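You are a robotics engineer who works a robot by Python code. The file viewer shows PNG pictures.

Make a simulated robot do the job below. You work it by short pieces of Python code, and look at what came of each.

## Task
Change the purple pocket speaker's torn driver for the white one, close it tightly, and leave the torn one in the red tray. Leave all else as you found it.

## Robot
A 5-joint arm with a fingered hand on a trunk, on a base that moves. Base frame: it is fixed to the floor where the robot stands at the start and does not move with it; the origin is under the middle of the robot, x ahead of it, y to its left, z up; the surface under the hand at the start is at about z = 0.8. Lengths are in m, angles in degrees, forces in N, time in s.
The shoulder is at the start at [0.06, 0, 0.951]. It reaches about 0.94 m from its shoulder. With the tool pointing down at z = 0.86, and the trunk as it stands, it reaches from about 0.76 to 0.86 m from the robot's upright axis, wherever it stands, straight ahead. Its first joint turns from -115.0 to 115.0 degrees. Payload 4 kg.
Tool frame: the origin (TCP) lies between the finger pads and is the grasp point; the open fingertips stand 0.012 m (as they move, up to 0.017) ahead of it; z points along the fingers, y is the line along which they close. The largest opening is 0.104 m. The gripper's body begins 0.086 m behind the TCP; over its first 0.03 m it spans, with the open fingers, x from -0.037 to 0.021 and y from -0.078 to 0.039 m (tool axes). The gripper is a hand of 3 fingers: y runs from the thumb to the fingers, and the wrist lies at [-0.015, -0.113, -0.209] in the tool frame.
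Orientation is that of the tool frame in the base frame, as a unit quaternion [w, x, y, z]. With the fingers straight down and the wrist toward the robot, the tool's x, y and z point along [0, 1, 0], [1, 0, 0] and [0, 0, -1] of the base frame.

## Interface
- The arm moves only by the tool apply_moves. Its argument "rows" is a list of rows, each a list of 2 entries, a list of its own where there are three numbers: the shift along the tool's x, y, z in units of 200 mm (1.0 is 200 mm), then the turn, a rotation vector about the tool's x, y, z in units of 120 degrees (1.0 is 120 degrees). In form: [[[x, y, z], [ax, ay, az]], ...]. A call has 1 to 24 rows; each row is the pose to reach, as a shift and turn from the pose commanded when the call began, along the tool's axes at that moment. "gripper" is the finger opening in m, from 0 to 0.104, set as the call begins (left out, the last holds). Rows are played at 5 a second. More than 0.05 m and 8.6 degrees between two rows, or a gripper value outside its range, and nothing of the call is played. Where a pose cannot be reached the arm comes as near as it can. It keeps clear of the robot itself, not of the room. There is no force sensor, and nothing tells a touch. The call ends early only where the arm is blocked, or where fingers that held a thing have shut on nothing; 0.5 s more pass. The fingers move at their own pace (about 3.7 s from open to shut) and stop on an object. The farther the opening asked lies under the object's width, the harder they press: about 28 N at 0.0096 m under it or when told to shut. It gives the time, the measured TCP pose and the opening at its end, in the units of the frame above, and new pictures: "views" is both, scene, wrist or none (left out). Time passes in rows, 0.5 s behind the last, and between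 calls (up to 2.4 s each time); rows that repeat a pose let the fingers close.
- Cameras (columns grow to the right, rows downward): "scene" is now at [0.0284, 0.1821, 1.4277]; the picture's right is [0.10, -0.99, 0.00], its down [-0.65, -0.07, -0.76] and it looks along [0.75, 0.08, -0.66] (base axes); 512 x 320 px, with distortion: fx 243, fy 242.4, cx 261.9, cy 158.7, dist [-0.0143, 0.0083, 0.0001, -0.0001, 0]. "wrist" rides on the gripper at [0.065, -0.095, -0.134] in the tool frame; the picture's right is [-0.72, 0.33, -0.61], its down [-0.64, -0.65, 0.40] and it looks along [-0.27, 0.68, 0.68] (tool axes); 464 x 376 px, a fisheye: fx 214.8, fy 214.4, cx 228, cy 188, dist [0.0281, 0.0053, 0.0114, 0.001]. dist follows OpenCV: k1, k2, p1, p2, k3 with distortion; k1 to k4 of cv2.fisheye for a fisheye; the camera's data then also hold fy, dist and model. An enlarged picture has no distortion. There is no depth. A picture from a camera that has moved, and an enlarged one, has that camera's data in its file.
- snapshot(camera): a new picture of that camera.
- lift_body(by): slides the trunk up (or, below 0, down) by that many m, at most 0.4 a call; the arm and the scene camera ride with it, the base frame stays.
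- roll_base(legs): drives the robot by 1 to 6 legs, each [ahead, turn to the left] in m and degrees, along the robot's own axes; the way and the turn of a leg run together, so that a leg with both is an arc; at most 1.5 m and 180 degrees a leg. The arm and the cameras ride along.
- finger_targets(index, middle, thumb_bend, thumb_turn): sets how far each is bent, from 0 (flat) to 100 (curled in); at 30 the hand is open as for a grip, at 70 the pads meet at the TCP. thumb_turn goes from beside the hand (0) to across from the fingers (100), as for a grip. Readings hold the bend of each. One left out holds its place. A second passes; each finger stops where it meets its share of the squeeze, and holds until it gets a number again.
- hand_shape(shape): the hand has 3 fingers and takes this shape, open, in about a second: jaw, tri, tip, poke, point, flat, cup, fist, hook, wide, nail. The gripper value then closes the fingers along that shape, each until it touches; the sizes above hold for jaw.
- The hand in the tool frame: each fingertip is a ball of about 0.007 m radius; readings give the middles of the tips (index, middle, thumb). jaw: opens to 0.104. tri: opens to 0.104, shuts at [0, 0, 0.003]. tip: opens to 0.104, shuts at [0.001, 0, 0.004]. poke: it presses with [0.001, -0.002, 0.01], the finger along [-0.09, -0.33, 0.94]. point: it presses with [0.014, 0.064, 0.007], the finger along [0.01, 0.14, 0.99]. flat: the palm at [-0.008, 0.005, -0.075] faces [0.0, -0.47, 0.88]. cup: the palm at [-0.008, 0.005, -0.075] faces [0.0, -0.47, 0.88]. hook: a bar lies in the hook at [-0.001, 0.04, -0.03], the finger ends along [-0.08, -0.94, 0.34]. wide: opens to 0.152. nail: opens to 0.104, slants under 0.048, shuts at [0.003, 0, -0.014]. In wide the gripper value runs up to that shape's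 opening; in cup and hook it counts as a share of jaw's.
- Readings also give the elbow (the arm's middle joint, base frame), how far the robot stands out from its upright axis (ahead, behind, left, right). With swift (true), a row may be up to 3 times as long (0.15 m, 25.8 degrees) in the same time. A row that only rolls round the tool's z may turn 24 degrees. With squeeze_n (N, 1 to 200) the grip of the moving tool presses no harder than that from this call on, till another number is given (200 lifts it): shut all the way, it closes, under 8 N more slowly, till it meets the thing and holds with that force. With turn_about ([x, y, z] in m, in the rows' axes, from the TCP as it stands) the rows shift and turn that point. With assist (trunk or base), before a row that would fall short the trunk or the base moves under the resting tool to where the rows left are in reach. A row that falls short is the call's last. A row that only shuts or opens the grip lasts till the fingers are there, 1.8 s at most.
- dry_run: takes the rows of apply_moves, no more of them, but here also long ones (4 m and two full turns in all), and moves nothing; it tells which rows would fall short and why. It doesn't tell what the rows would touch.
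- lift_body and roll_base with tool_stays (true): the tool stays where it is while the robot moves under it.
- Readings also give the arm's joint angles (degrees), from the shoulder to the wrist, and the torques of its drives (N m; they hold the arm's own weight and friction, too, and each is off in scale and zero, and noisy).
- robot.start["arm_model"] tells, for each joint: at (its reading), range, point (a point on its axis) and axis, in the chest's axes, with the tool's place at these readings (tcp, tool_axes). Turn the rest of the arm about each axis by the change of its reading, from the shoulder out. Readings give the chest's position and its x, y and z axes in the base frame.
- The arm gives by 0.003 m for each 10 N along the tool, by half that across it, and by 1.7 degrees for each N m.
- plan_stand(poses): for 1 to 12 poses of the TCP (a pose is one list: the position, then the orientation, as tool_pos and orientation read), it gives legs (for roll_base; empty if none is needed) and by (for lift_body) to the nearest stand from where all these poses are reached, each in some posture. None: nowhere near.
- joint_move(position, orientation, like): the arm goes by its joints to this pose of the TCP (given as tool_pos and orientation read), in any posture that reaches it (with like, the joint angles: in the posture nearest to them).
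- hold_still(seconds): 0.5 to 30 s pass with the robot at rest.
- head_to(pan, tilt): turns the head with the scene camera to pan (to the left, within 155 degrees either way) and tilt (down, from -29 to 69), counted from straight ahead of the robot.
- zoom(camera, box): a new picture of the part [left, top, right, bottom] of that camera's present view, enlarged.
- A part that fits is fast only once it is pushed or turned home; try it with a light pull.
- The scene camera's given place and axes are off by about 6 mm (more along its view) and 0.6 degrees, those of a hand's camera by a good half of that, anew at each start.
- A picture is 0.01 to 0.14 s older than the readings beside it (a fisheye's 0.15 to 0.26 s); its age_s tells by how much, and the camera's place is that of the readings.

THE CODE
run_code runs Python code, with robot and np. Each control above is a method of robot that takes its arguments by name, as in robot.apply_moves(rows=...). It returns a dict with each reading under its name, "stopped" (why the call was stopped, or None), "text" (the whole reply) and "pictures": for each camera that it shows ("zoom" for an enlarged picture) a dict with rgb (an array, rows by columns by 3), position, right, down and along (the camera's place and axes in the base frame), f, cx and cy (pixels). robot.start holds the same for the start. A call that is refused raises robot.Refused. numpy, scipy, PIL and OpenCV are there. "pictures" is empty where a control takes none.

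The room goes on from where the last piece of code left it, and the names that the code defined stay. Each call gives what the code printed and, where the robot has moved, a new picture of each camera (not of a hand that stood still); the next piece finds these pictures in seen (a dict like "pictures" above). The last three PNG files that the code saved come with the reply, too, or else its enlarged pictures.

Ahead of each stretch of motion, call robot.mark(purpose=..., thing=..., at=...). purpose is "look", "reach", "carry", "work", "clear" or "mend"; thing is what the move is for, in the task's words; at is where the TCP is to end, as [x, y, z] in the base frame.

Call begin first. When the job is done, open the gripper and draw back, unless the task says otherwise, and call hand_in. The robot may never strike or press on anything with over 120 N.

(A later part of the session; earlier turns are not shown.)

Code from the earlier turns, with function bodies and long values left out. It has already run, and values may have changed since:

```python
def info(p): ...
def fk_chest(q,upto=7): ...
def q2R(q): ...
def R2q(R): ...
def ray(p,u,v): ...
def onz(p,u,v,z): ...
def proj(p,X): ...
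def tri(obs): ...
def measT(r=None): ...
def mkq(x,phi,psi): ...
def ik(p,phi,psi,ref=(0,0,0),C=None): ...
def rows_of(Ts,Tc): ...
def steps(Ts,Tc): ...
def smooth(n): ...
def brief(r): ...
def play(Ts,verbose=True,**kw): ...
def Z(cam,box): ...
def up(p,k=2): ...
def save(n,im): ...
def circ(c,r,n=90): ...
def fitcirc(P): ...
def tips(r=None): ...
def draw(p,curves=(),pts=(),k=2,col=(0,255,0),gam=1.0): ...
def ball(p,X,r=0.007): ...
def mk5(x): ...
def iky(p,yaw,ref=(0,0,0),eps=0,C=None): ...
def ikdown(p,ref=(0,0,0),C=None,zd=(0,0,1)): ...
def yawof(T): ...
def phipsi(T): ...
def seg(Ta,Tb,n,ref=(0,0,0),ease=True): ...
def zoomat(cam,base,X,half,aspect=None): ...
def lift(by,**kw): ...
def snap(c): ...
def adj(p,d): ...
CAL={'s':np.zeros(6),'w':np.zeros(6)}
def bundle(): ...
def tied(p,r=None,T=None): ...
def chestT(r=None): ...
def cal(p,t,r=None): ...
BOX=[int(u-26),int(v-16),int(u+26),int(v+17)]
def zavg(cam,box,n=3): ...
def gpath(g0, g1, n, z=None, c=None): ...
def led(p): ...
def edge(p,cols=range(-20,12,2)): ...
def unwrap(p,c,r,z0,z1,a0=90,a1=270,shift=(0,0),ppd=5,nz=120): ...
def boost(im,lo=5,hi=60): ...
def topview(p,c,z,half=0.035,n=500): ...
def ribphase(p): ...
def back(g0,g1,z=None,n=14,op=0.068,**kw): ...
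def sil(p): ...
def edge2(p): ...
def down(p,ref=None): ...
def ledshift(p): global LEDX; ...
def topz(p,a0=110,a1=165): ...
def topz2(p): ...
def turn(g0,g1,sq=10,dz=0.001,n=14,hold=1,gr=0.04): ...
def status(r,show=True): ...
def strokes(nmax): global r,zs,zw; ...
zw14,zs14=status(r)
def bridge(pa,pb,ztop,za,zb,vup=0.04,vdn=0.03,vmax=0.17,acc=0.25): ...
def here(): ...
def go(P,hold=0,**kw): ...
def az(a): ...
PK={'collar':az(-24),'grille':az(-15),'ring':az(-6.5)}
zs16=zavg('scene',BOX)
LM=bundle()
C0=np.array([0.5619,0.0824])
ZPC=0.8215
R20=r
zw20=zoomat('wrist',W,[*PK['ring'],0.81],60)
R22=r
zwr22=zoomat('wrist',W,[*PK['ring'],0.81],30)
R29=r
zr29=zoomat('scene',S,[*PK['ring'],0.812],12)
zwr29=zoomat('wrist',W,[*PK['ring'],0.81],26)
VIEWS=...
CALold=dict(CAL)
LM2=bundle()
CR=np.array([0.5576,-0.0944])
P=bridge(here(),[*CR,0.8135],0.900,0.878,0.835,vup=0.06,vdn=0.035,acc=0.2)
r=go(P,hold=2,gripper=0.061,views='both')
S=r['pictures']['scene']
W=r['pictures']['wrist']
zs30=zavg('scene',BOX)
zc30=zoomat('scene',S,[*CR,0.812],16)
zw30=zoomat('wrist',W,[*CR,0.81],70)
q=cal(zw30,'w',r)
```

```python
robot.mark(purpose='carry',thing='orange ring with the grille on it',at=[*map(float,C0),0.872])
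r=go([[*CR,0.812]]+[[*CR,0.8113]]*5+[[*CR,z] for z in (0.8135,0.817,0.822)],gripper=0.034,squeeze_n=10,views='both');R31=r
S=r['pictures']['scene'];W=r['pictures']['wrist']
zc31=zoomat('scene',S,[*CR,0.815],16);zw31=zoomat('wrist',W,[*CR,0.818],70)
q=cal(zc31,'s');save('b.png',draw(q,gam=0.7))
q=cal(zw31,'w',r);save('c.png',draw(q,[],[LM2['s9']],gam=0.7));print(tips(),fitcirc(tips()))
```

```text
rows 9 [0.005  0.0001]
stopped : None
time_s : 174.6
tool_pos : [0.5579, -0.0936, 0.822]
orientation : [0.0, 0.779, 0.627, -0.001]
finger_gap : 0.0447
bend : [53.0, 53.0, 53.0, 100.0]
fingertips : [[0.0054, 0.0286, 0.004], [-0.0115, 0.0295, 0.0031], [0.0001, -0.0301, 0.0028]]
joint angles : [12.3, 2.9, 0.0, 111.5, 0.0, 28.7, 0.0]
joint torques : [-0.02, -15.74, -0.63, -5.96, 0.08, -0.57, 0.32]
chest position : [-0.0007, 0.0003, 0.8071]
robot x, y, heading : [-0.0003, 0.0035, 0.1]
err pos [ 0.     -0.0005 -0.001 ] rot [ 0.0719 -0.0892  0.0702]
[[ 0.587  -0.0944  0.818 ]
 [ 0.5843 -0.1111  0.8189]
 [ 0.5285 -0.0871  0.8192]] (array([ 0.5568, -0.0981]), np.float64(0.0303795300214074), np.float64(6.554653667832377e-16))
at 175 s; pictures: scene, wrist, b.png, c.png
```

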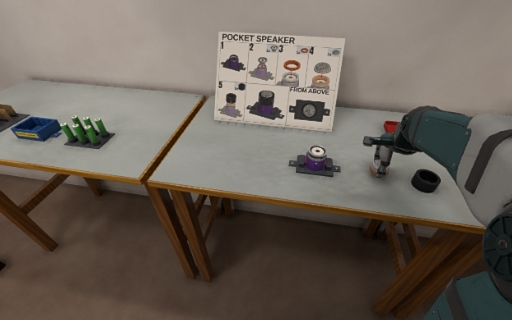

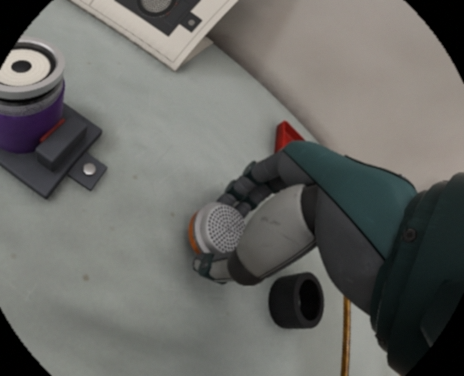

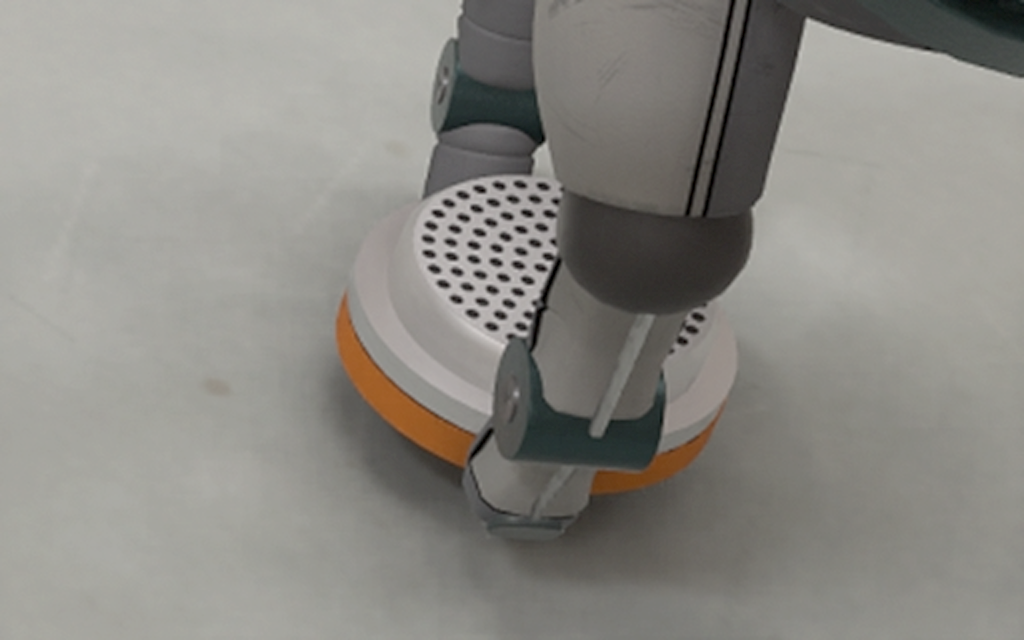

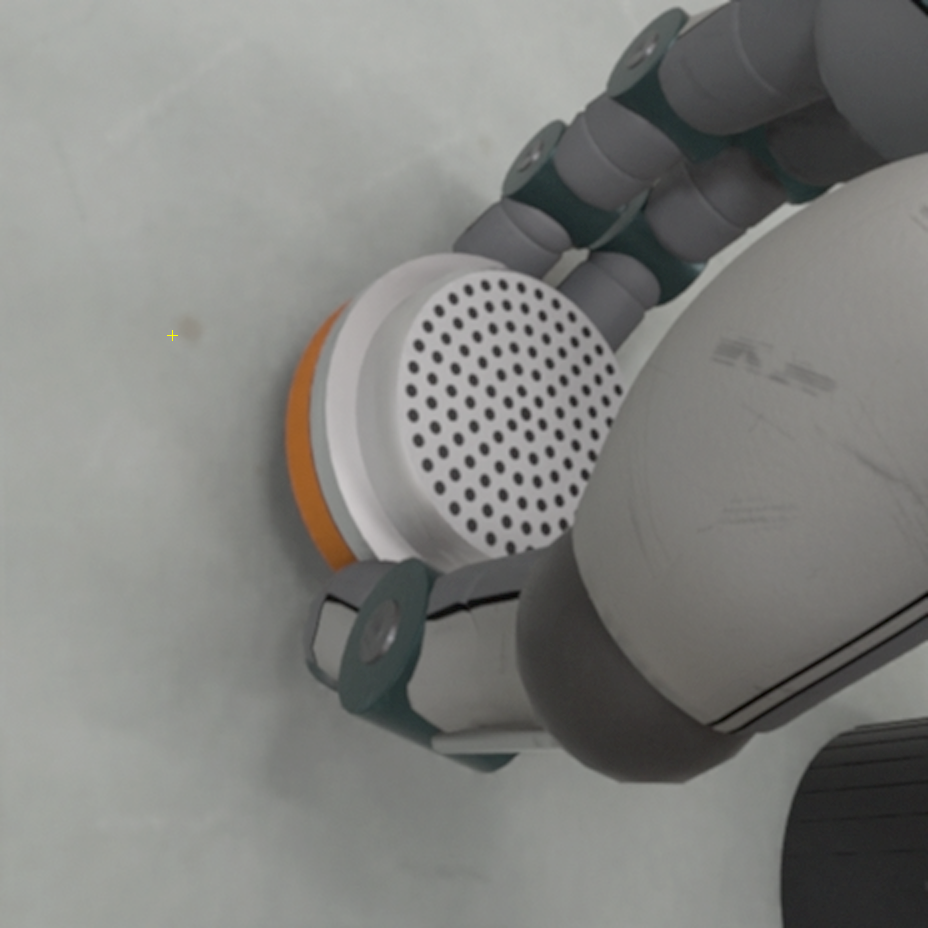

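```python
c=C0+[-0.0007,0]
P=bridge(here(),[*c,0.878],0.905,0.84,0.888,vup=0.05,vdn=0.025,vmax=0.12,acc=0.13)
r=go(P,views='both');R32=r
zw32,zs32=status(r,show=False)
q=cal(zw32,'w',r);save('a.png',draw(q,[circ([*C0,0.8618],0.0254),circ([*C0,0.8688],0.0254)],[LM['lbolt'],LM['rtf'],LM['pfl'],[*C0,0.8877]],gam=0.7))
q=cal(zs32,'s');save('b.png',draw(q,[circ([*C0,0.8688],0.0254),circ([*C0,0.8877],0.0198)],gam=0.7))
```

```text
rows 17 [0.0229 2.6271]
stopped : None
time_s : 178.3
tool_pos : [0.5626, 0.0849, 0.8778]
orientation : [-0.001, 0.658, 0.753, -0.001]
finger_gap : 0.0436
bend : [53.0, 53.0, 53.0, 100.0]
fingertips : [[0.0054, 0.0286, 0.004], [-0.0103, 0.0286, 0.0038], [0.0001, -0.0301, 0.0028]]
joint angles : [-7.7, 1.0, 0.0, 104.3, 0.0, 37.8, 0.0]
joint torques : [0.21, -14.73, -0.72, -6.14, 0.03, -0.65, 0.32]
chest position : [-0.0007, 0.0004, 0.8071]
robot x, y, heading : [-0.0003, 0.0035, 0.1]
err pos [ 0.0016  0.0012 -0.0012] rot [0.1617 0.011  0.1101]
rib phase 8.5
at 178 s; pictures: scene, wrist, a.png, b.png
```

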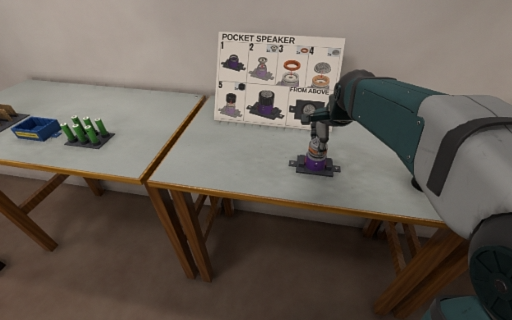

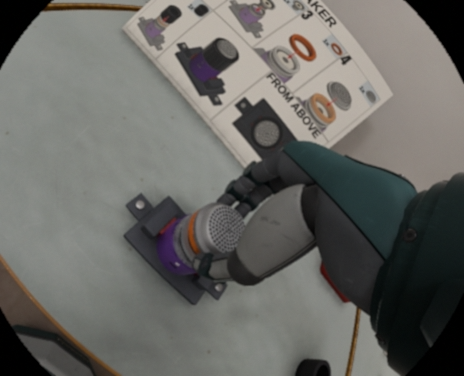

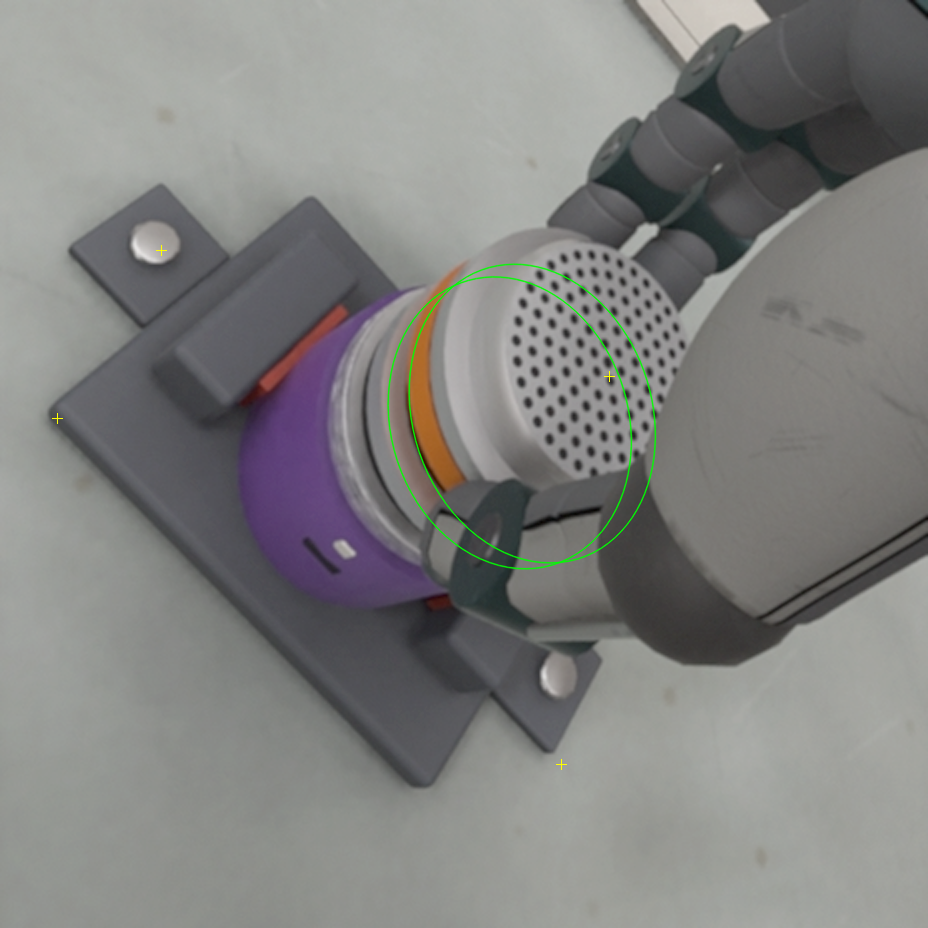

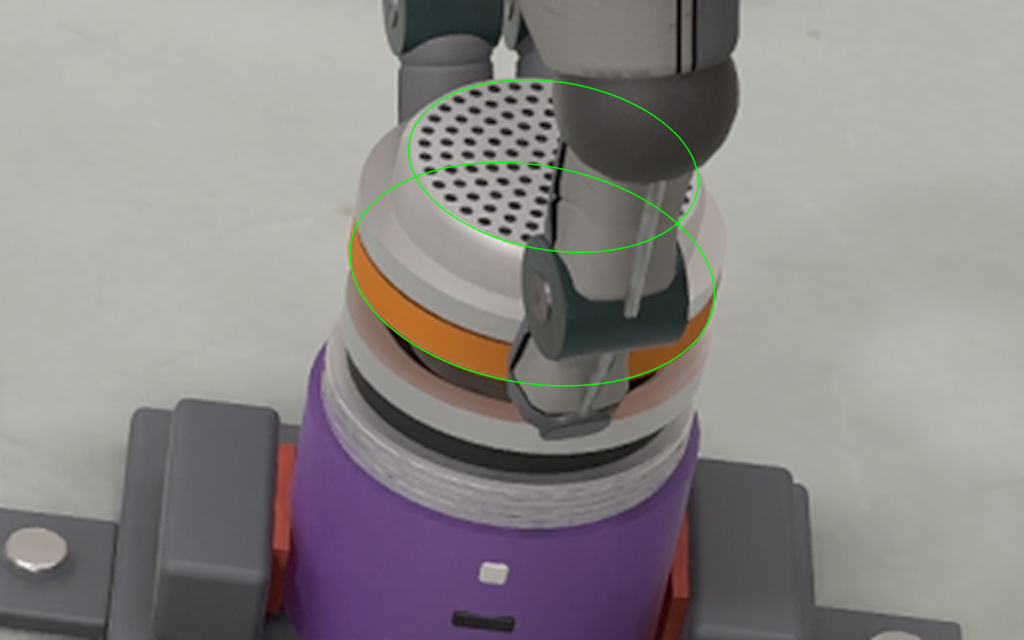

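```python
r=go([[*c,z] for z in (0.876,0.874,0.872,0.8708,0.8698)],views='both');R33=r
zw33,zs33=status(r,show=False)
q=cal(zw33,'w',r);save('a.png',draw(q,[],[LM['lbolt'],LM['rtf'],LM['pfl'],LM['grille']],gam=0.7))
q=cal(zs33,'s');save('b.png',draw(q,[circ([*C0,0.8618],0.0254),circ([*C0,0.8805],0.0198)],gam=0.7))
```

```text
rows 5 [0.002 0.   ]
stopped : None
time_s : 179.5
tool_pos : [0.5608, 0.0839, 0.8712]
orientation : [0.0, 0.658, 0.753, 0.0]
finger_gap : 0.0436
bend : [53.0, 53.0, 53.0, 100.0]
fingertips : [[0.0054, 0.0286, 0.004], [-0.0103, 0.0286, 0.0038], [0.0001, -0.0301, 0.0028]]
joint angles : [-7.8, 1.1, 0.0, 105.4, 0.0, 36.6, 0.1]
joint torques : [0.38, -12.0, -0.78, -4.62, 0.08, -0.17, 0.25]
chest position : [-0.001, 0.0004, 0.8072]
robot x, y, heading : [-0.0003, 0.0035, 0.1]
err pos [-0.0002  0.0002  0.0004] rot [-0.   -0.    0.11]
rib phase 0.1
at 179 s; pictures: scene, wrist, a.png, b.png
```

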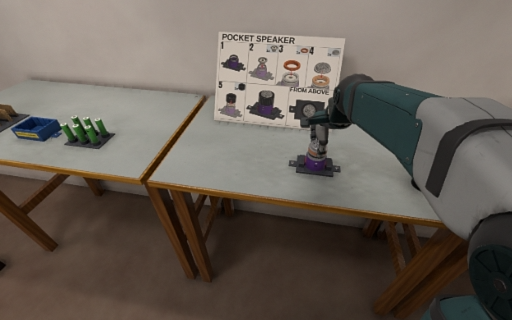

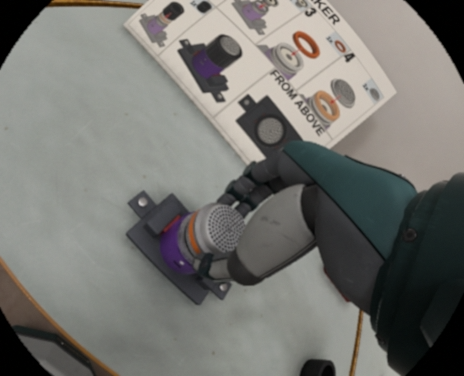

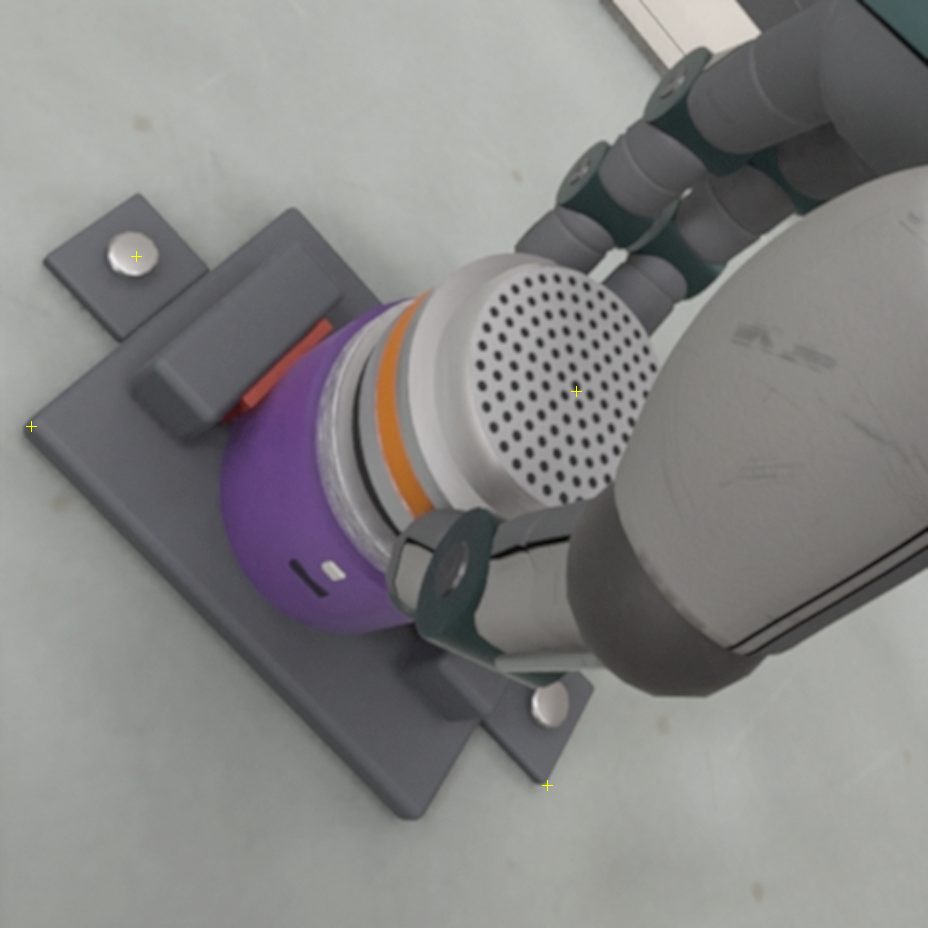

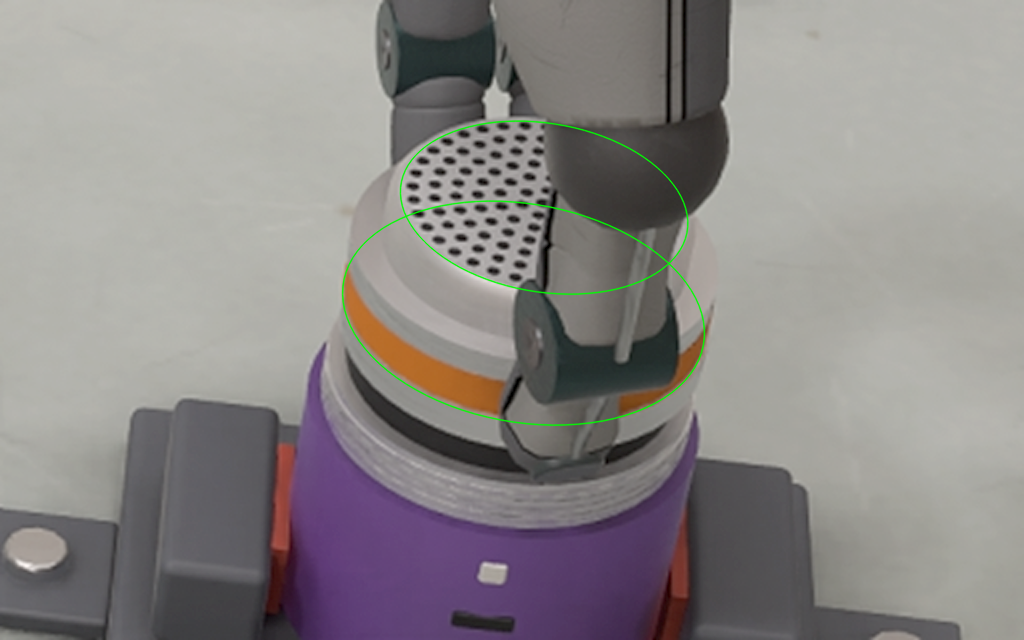

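```python
robot.mark(purpose='reach',thing='black collar of the pocket speaker',at=[*map(float,PK['collar']),ZPC+0.001])
P=bridge(here(),[*PK['collar'],ZPC],0.918,0.897,0.85,vup=0.06,vdn=0.045,acc=0.22)
r=go(P,hold=2,gripper=0.070,views='both');R34=r
S=r['pictures']['scene'];W=r['pictures']['wrist']
zs34=zavg('scene',BOX);zw34=zoomat('wrist',W,[*PK['collar'],0.82],70)
save('a.png',np.hstack([draw(zs16,gam=0.8,k=3)[120:900,420:1120],draw(zs34,gam=0.8,k=3)[120:900,420:1120]]))
q=cal(zw34,'w',r);save('c.png',draw(q,[circ([*PK['collar'],0.831],0.029)]+[ball(q,X) for X in tips()],gam=0.7));print(tips())
```

```text
rows 20 [0.0339 3.9858]
stopped : None
time_s : 184.7
tool_pos : [0.5252, -0.2065, 0.821]
orientation : [0.001, 0.845, 0.534, -0.001]
finger_gap : 0.0708
bend : [43.0, 43.0, 43.0, 99.0]
fingertips : [[0.0058, 0.0424, 0.0039], [-0.01, 0.0423, 0.0035], [-0.0003, -0.044, 0.0037]]
joint angles : [25.5, 3.3, 0.0, 111.2, 0.0, 28.5, -0.1]
joint torques : [0.68, -14.45, -0.56, -5.85, 0.03, -0.63, 0.27]
chest position : [-0.0008, 0.0004, 0.8071]
robot x, y, heading : [-0.0003, 0.0035, 0.1]
err pos [ 0.0011 -0.0013 -0.0015] rot [-0.0358 -0.1581 -0.1095]
[[ 0.566  -0.2195  0.8171]
 [ 0.5591 -0.2337  0.8176]
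 [ 0.4853 -0.1879  0.8173]]
at 185 s; pictures: scene, wrist, a.png, c.png
```

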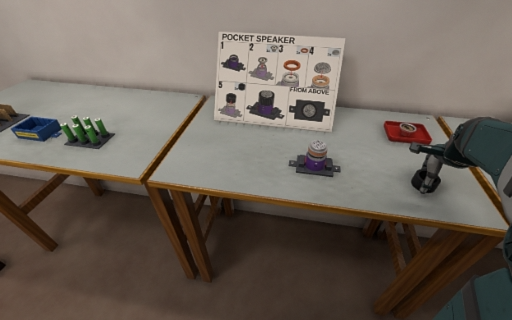

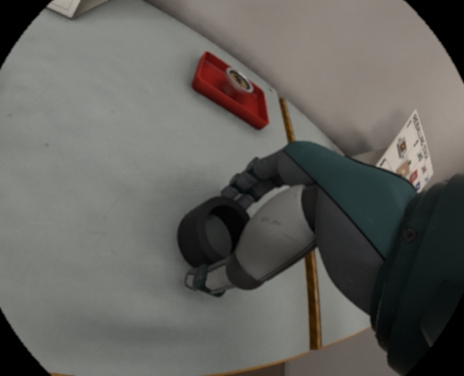

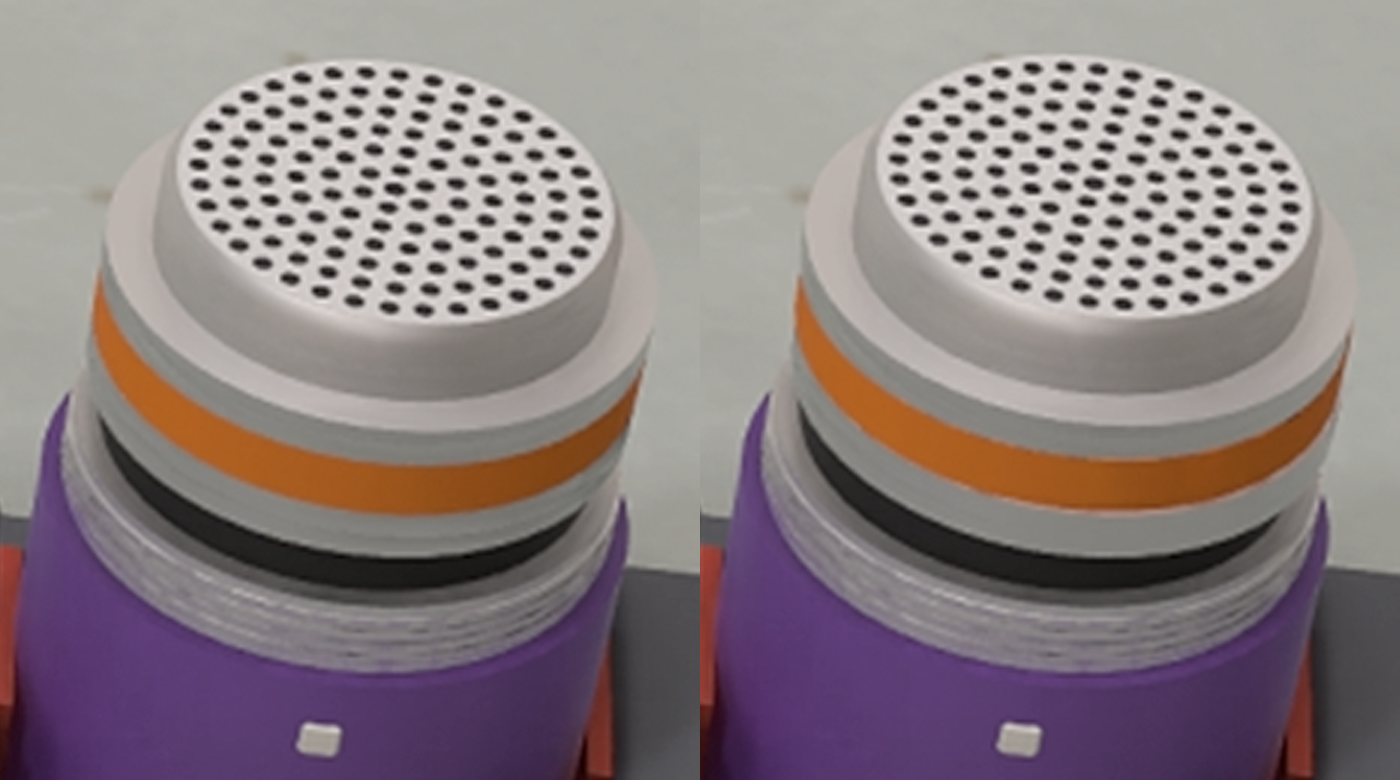

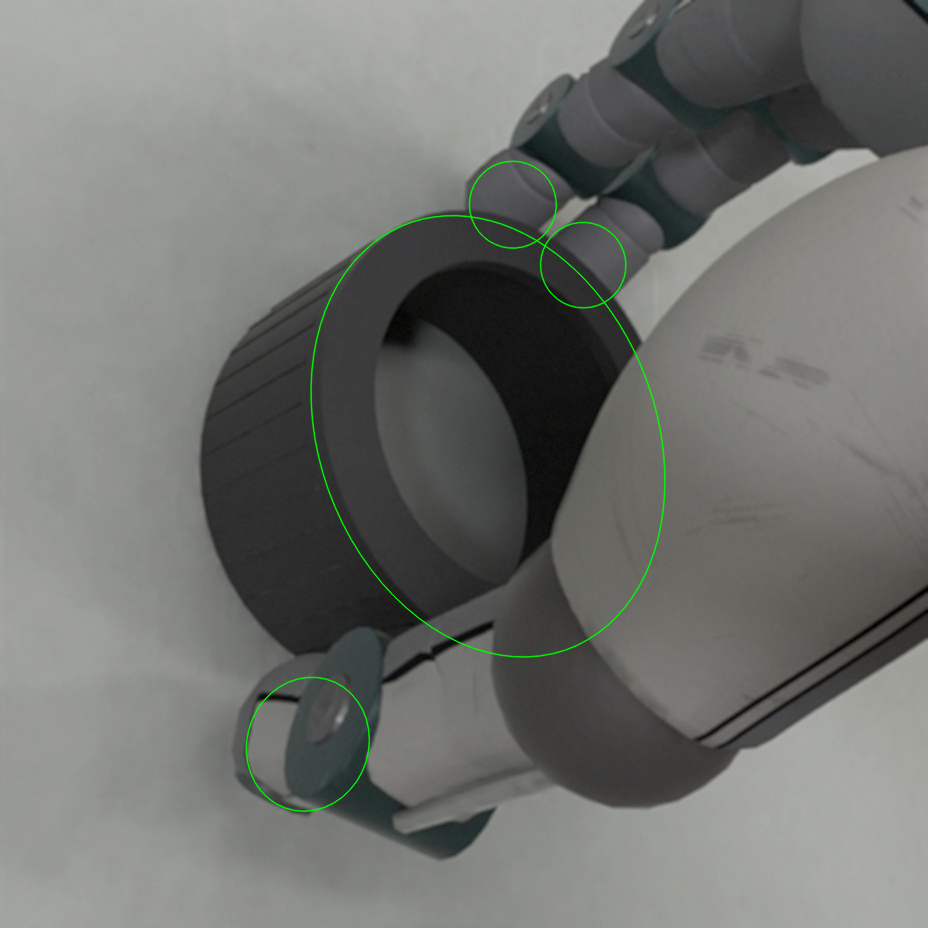

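```python
c=C0+[-0.0003,0]
robot.mark(purpose='carry',thing='black collar of the pocket speaker',at=[*map(float,C0),0.87])
P=bridge(here(),[*c,0.899],0.932,0.85,0.909,vup=0.07,vdn=0.025,vmax=0.15,acc=0.19)
r=go(P,hold=2,gripper=0.04,squeeze_n=8,views='both');R35=r
S=r['pictures']['scene'];W=r['pictures']['wrist']
zc35=zoomat('scene',S,[*C0,0.878],18);zw35=zoomat('wrist',W,[*C0,0.86],80)
q=cal(zw35,'w',r);save('a.png',draw(q,[circ([*C0,0.8775],0.0293),circ([*C0,0.9085],0.0293),circ([*C0,0.8618],0.0254)],[LM['lbolt'],LM['rtf'],LM['pfl']],gam=0.6))
q=cal(zc35,'s');save('b.png',draw(q,[circ([*C0,0.8775],0.0293),circ([*C0,0.9085],0.0293)],gam=0.6))
```

```text
rows 21 [0.0289 3.3993]
stopped : None
time_s : 189.9
tool_pos : [0.5625, 0.0836, 0.898]
orientation : [-0.002, 0.659, 0.753, 0.0]
finger_gap : 0.0517
bend : [50.0, 50.0, 50.0, 100.0]
fingertips : [[0.0063, 0.0318, 0.0038], [-0.0105, 0.0319, 0.0039], [0.0009, -0.0352, 0.0033]]
joint angles : [-7.8, 0.7, 0.0, 101.4, 0.0, 41.1, 0.3]
joint torques : [0.29, -14.44, -0.56, -6.37, 0.06, -0.61, 0.31]
chest position : [-0.0007, 0.0004, 0.8071]
robot x, y, heading : [-0.0003, 0.0035, 0.1]
err pos [ 0.0011 -0.0001 -0.002 ] rot [0.1506 0.1726 0.1905]
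at 190 s; pictures: scene, wrist, a.png, b.png
```

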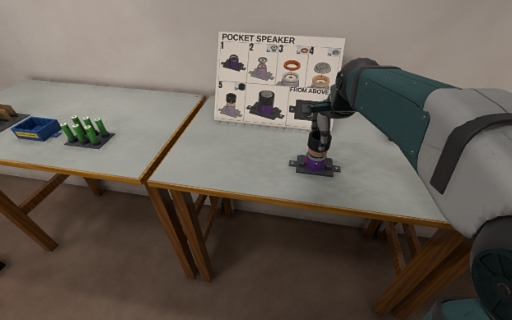

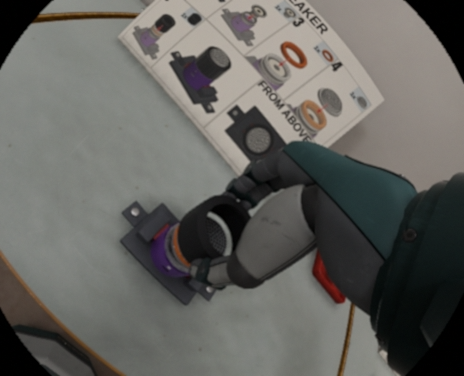

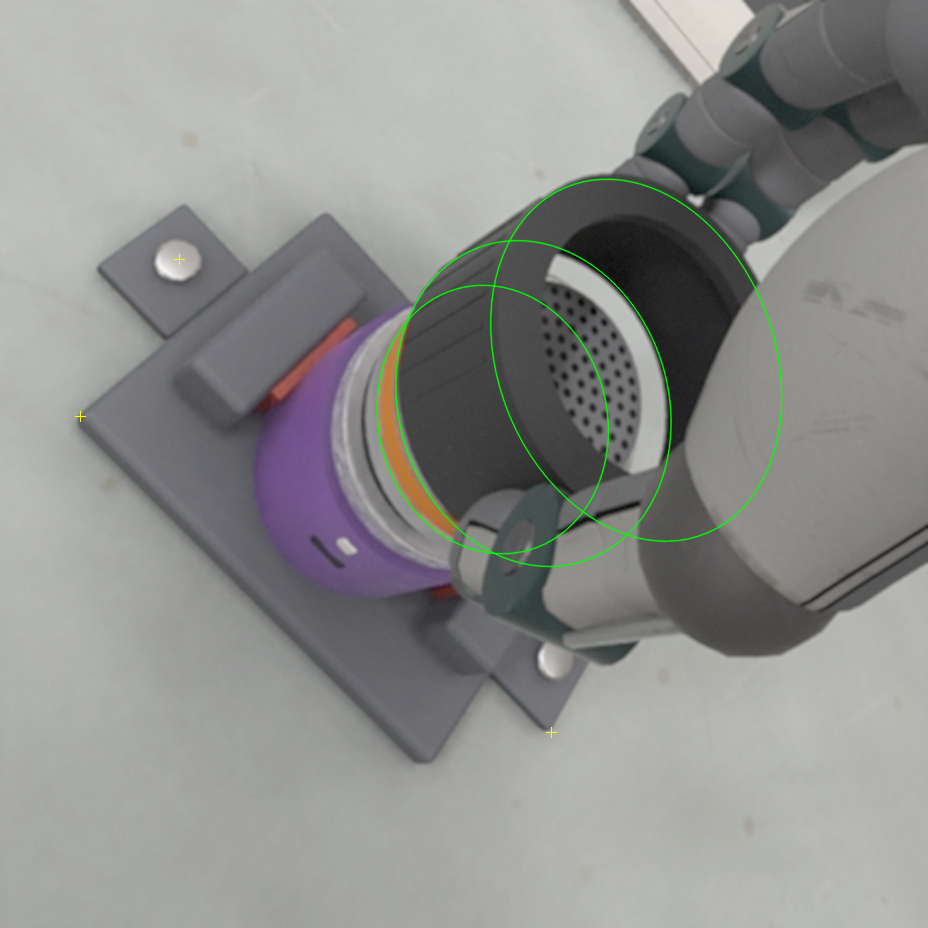

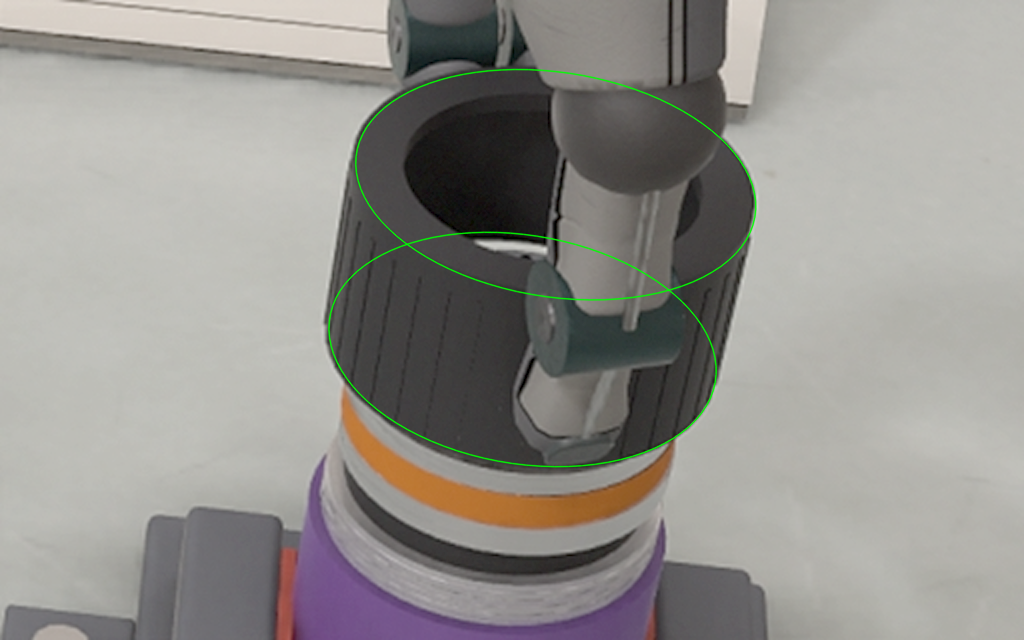

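```python
c=C0+[0.0007,0]
r=go([[*c,z] for z in (0.8975,0.895,0.892,0.889,0.885,0.881,0.878)],views='both');R36=r
zw36,zs36=status(r,show=False)
q=cal(zw36,'w',r);save('a.png',draw(q,[circ([*C0,0.8565],0.0293),circ([*C0,0.8875],0.0293)],[LM['lbolt'],LM['rtf'],LM['pfl']],gam=0.6))
q=cal(zs36,'s');save('b.png',draw(q,[circ([*C0,0.8565],0.0293),circ([*C0,0.8875],0.0293)],gam=0.6))
```

```text
rows 7 [0.004  0.0153]
stopped : None
time_s : 191.6
tool_pos : [0.5635, 0.0839, 0.8781]
orientation : [-0.003, 0.659, 0.753, 0.0]
finger_gap : 0.0517
bend : [50.0, 51.0, 50.0, 100.0]
fingertips : [[0.0063, 0.0318, 0.0038], [-0.0105, 0.0319, 0.0039], [0.0008, -0.0361, 0.0034]]
joint angles : [-7.8, 1.3, 0.0, 103.9, 0.0, 38.0, 0.3]
joint torques : [0.41, -14.25, -0.72, -6.34, 0.04, -0.71, 0.28]
chest position : [-0.0008, 0.0004, 0.8071]
robot x, y, heading : [-0.0003, 0.0035, 0.1]
err pos [ 0.0011  0.0002 -0.0009] rot [0.2259 0.2589 0.1749]
rib phase 9.8
at 192 s; pictures: scene, wrist, a.png, b.png
```

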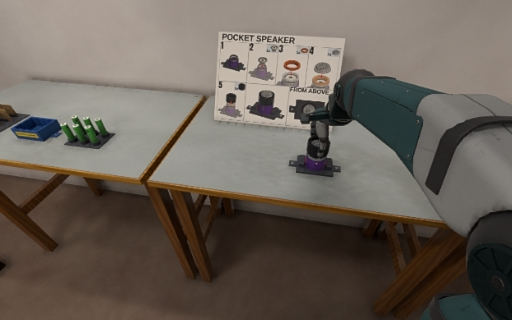

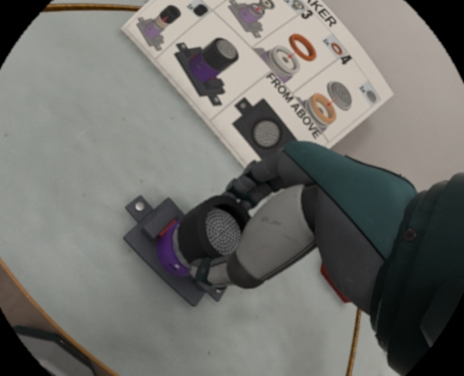

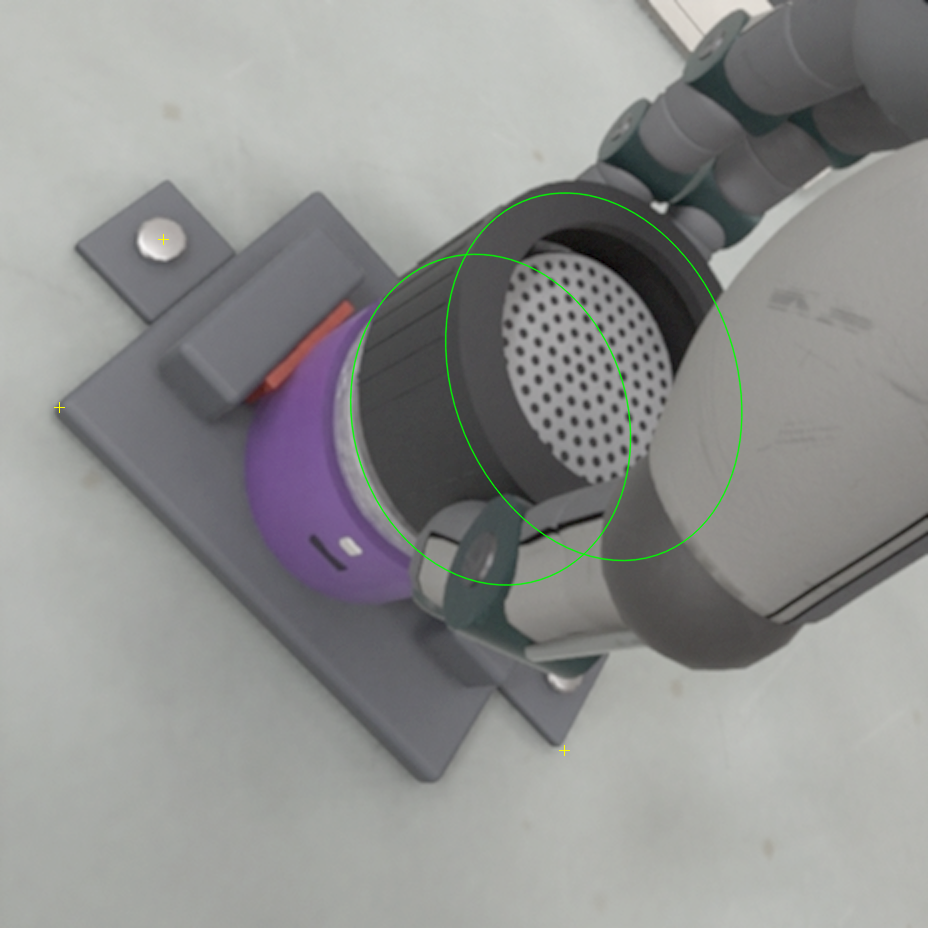

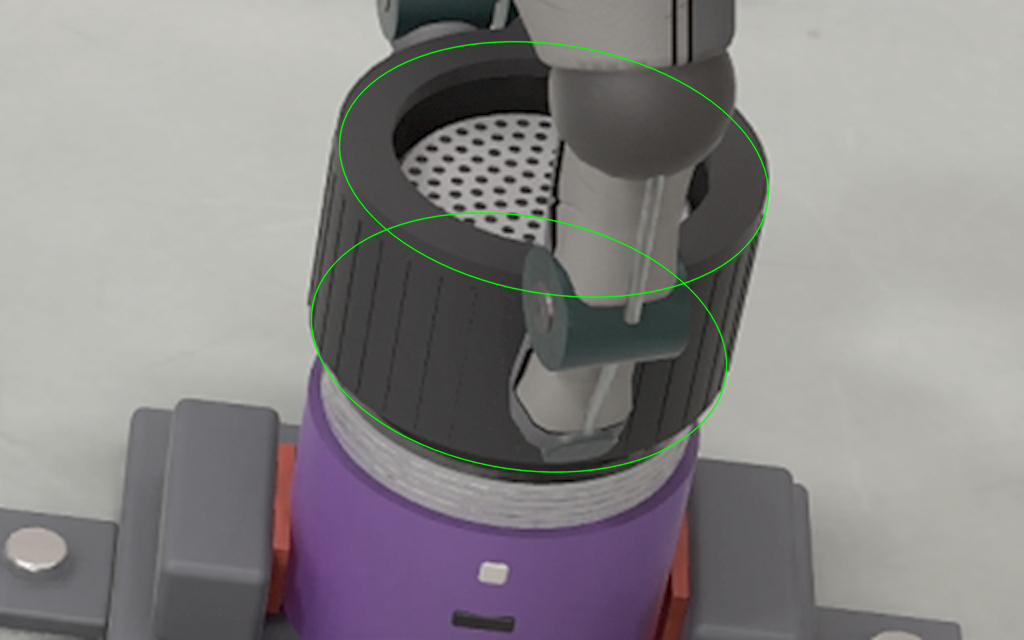

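```python
c=C0+[-0.0005,0]
r=go([[*c,z] for z in (0.877,0.875,0.873,0.871,0.8695,0.868)],views='both');R37=r
zw37,zs37=status(r,show=True)
print(topz2(zs37),topz2(zs14),sil(zs37),sil(zs14))
save('b.png',np.hstack([draw(zs14,gam=0.55,k=3)[80:900,420:1170],draw(zs37,gam=0.55,k=3)[80:900,420:1170]]))
```

```text
rows 6 [0.002  0.0183]
stopped : None
time_s : 193.0
tool_pos : [0.5617, 0.0852, 0.868]
orientation : [-0.002, 0.659, 0.753, 0.001]
finger_gap : 0.0516
bend : [50.0, 51.0, 50.0, 100.0]
fingertips : [[0.0056, 0.033, 0.0039], [-0.0105, 0.0319, 0.0039], [-0.0002, -0.0348, 0.0034]]
joint angles : [-7.8, 1.2, 0.0, 105.6, 0.0, 36.1, 0.3]
joint torques : [-0.15, -11.35, -0.71, -4.63, 0.06, -0.15, 0.31]
chest position : [-0.001, 0.0003, 0.8072]
robot x, y, heading : [-0.0003, 0.0035, 0.1]
err pos [ 0.0005  0.0015 -0.001 ] rot [0.0642 0.2479 0.1931]
rib phase 4.4
4.499999999999999 4.85 [-88.3 -89.9 -91.4 -93.2 -94.9 -96.4 -95.8] [-87.5 -89.1 -90.9 -92.5 -94.1 -95.5 -94.9]
at 193 s; pictures: scene, wrist, a.png, b.png
```

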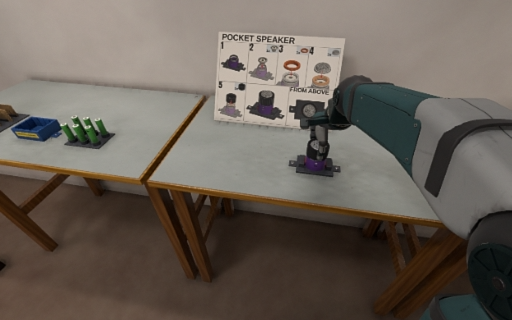

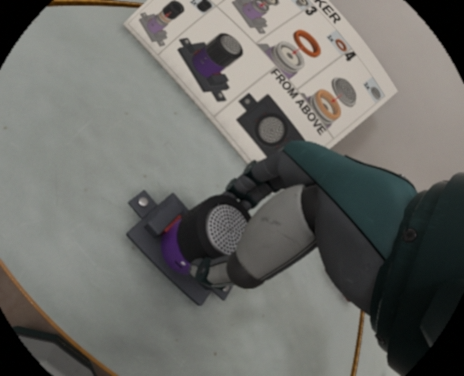

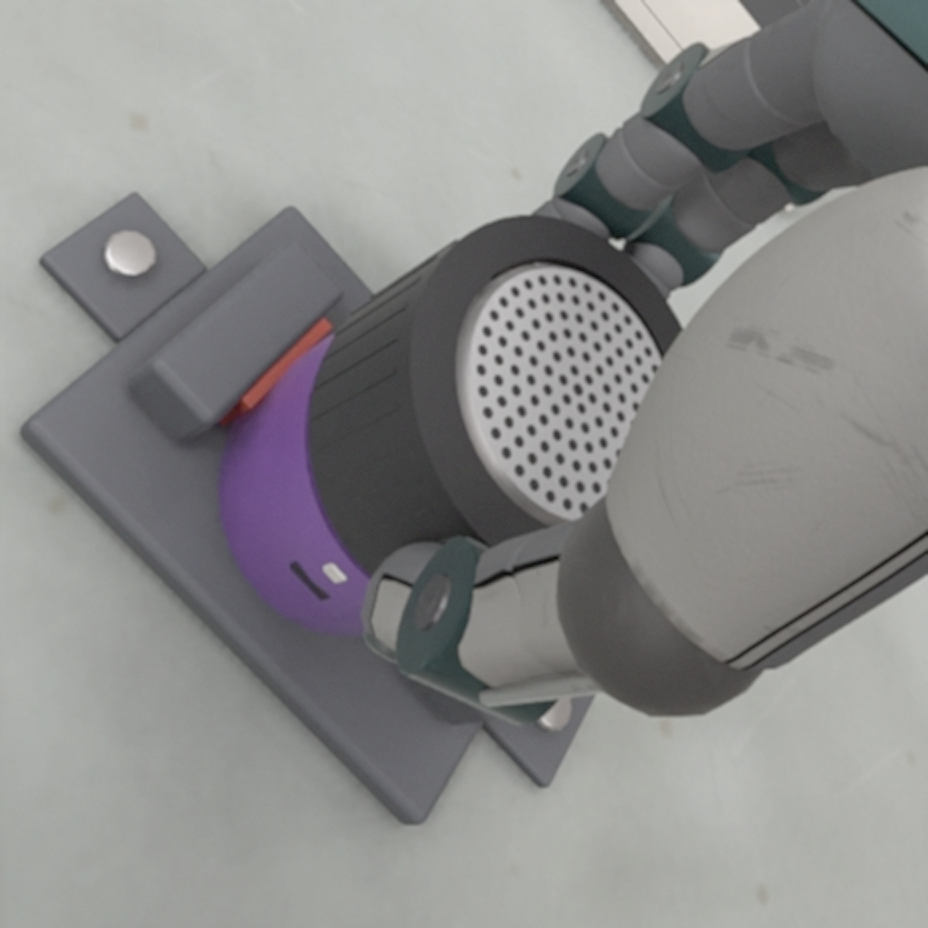

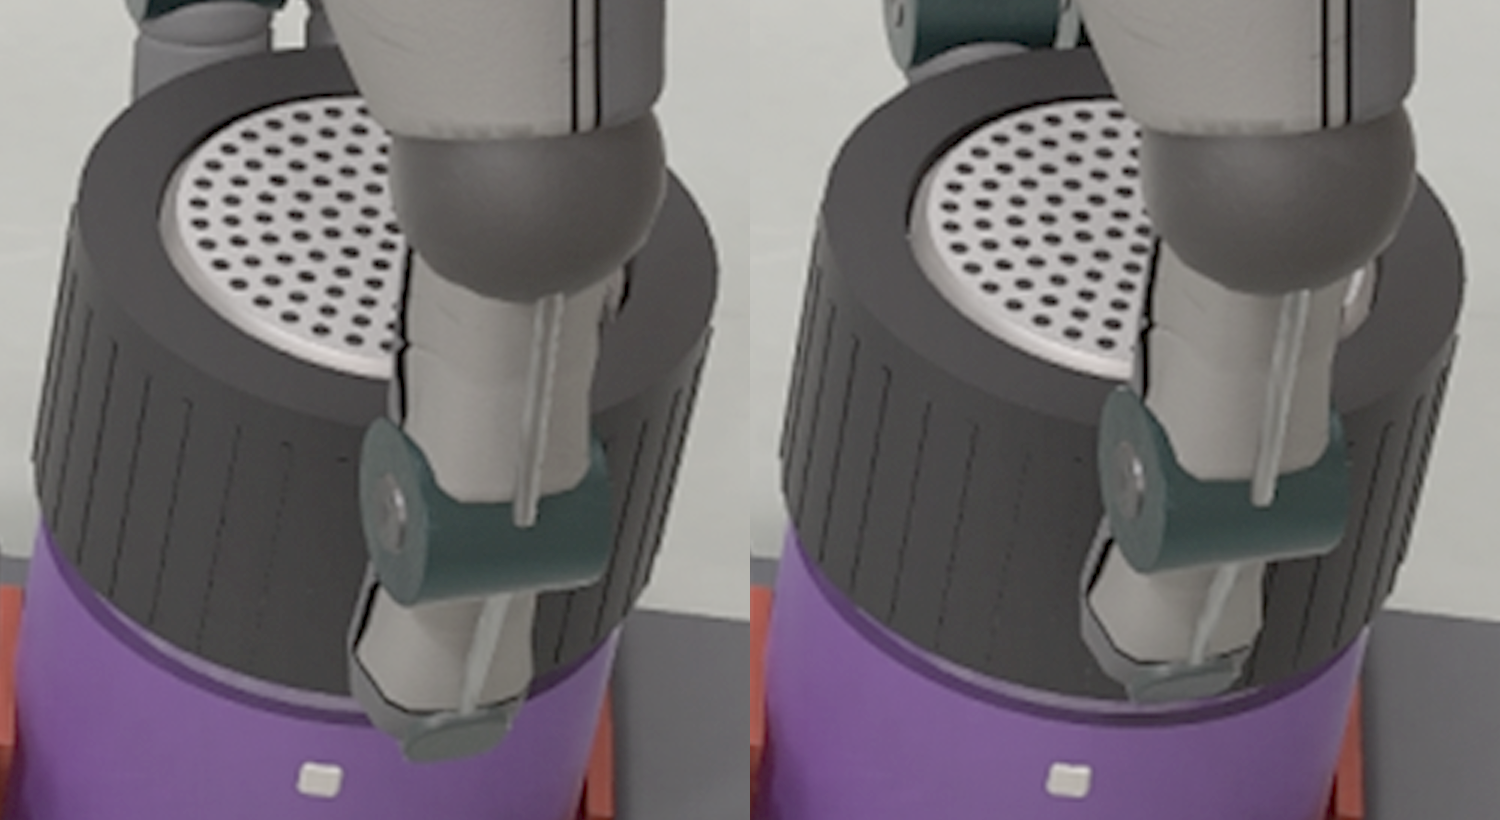

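```python
C0=np.array([0.5612,0.0824])
robot.mark(purpose='work',thing='screw the black collar tight on the pocket speaker',at=[*map(float,C0),0.866])
Ts=gpath(0,-40,9,z=(0.868,0.8668))
r=play(Ts,views='both');zw,zs=status(r);print(topz2(zs),sil(zs))
```

```text
stopped : None
time_s : 195.1
tool_pos : [0.5614, 0.0813, 0.868]
orientation : [-0.145, 0.834, 0.461, 0.265]
finger_gap : 0.0516
bend : [50.0, 50.0, 50.0, 100.0]
fingertips : [[0.0066, 0.0329, 0.0048], [-0.012, 0.0327, 0.0036], [-0.0002, -0.0348, 0.0034]]
joint angles : [-5.1, -6.4, 0.0, 121.8, 0.0, 15.3, 49.5]
joint torques : [-0.18, -11.26, -0.46, -5.6, 0.08, -0.53, 0.28]
chest position : [-0.0008, 0.0003, 0.8071]
robot x, y, heading : [-0.0003, 0.0035, 0.1]
err pos [-0.0001 -0.0015 -0.0004] rot [-0.1105 -0.0837 -0.0891]
rib phase 2.2
4.35 [-88.2 -89.8 -91.4 -93.1 -94.8 -96.2 -95.8]
at 195 s; pictures: scene, wrist, a.png, b.png
```

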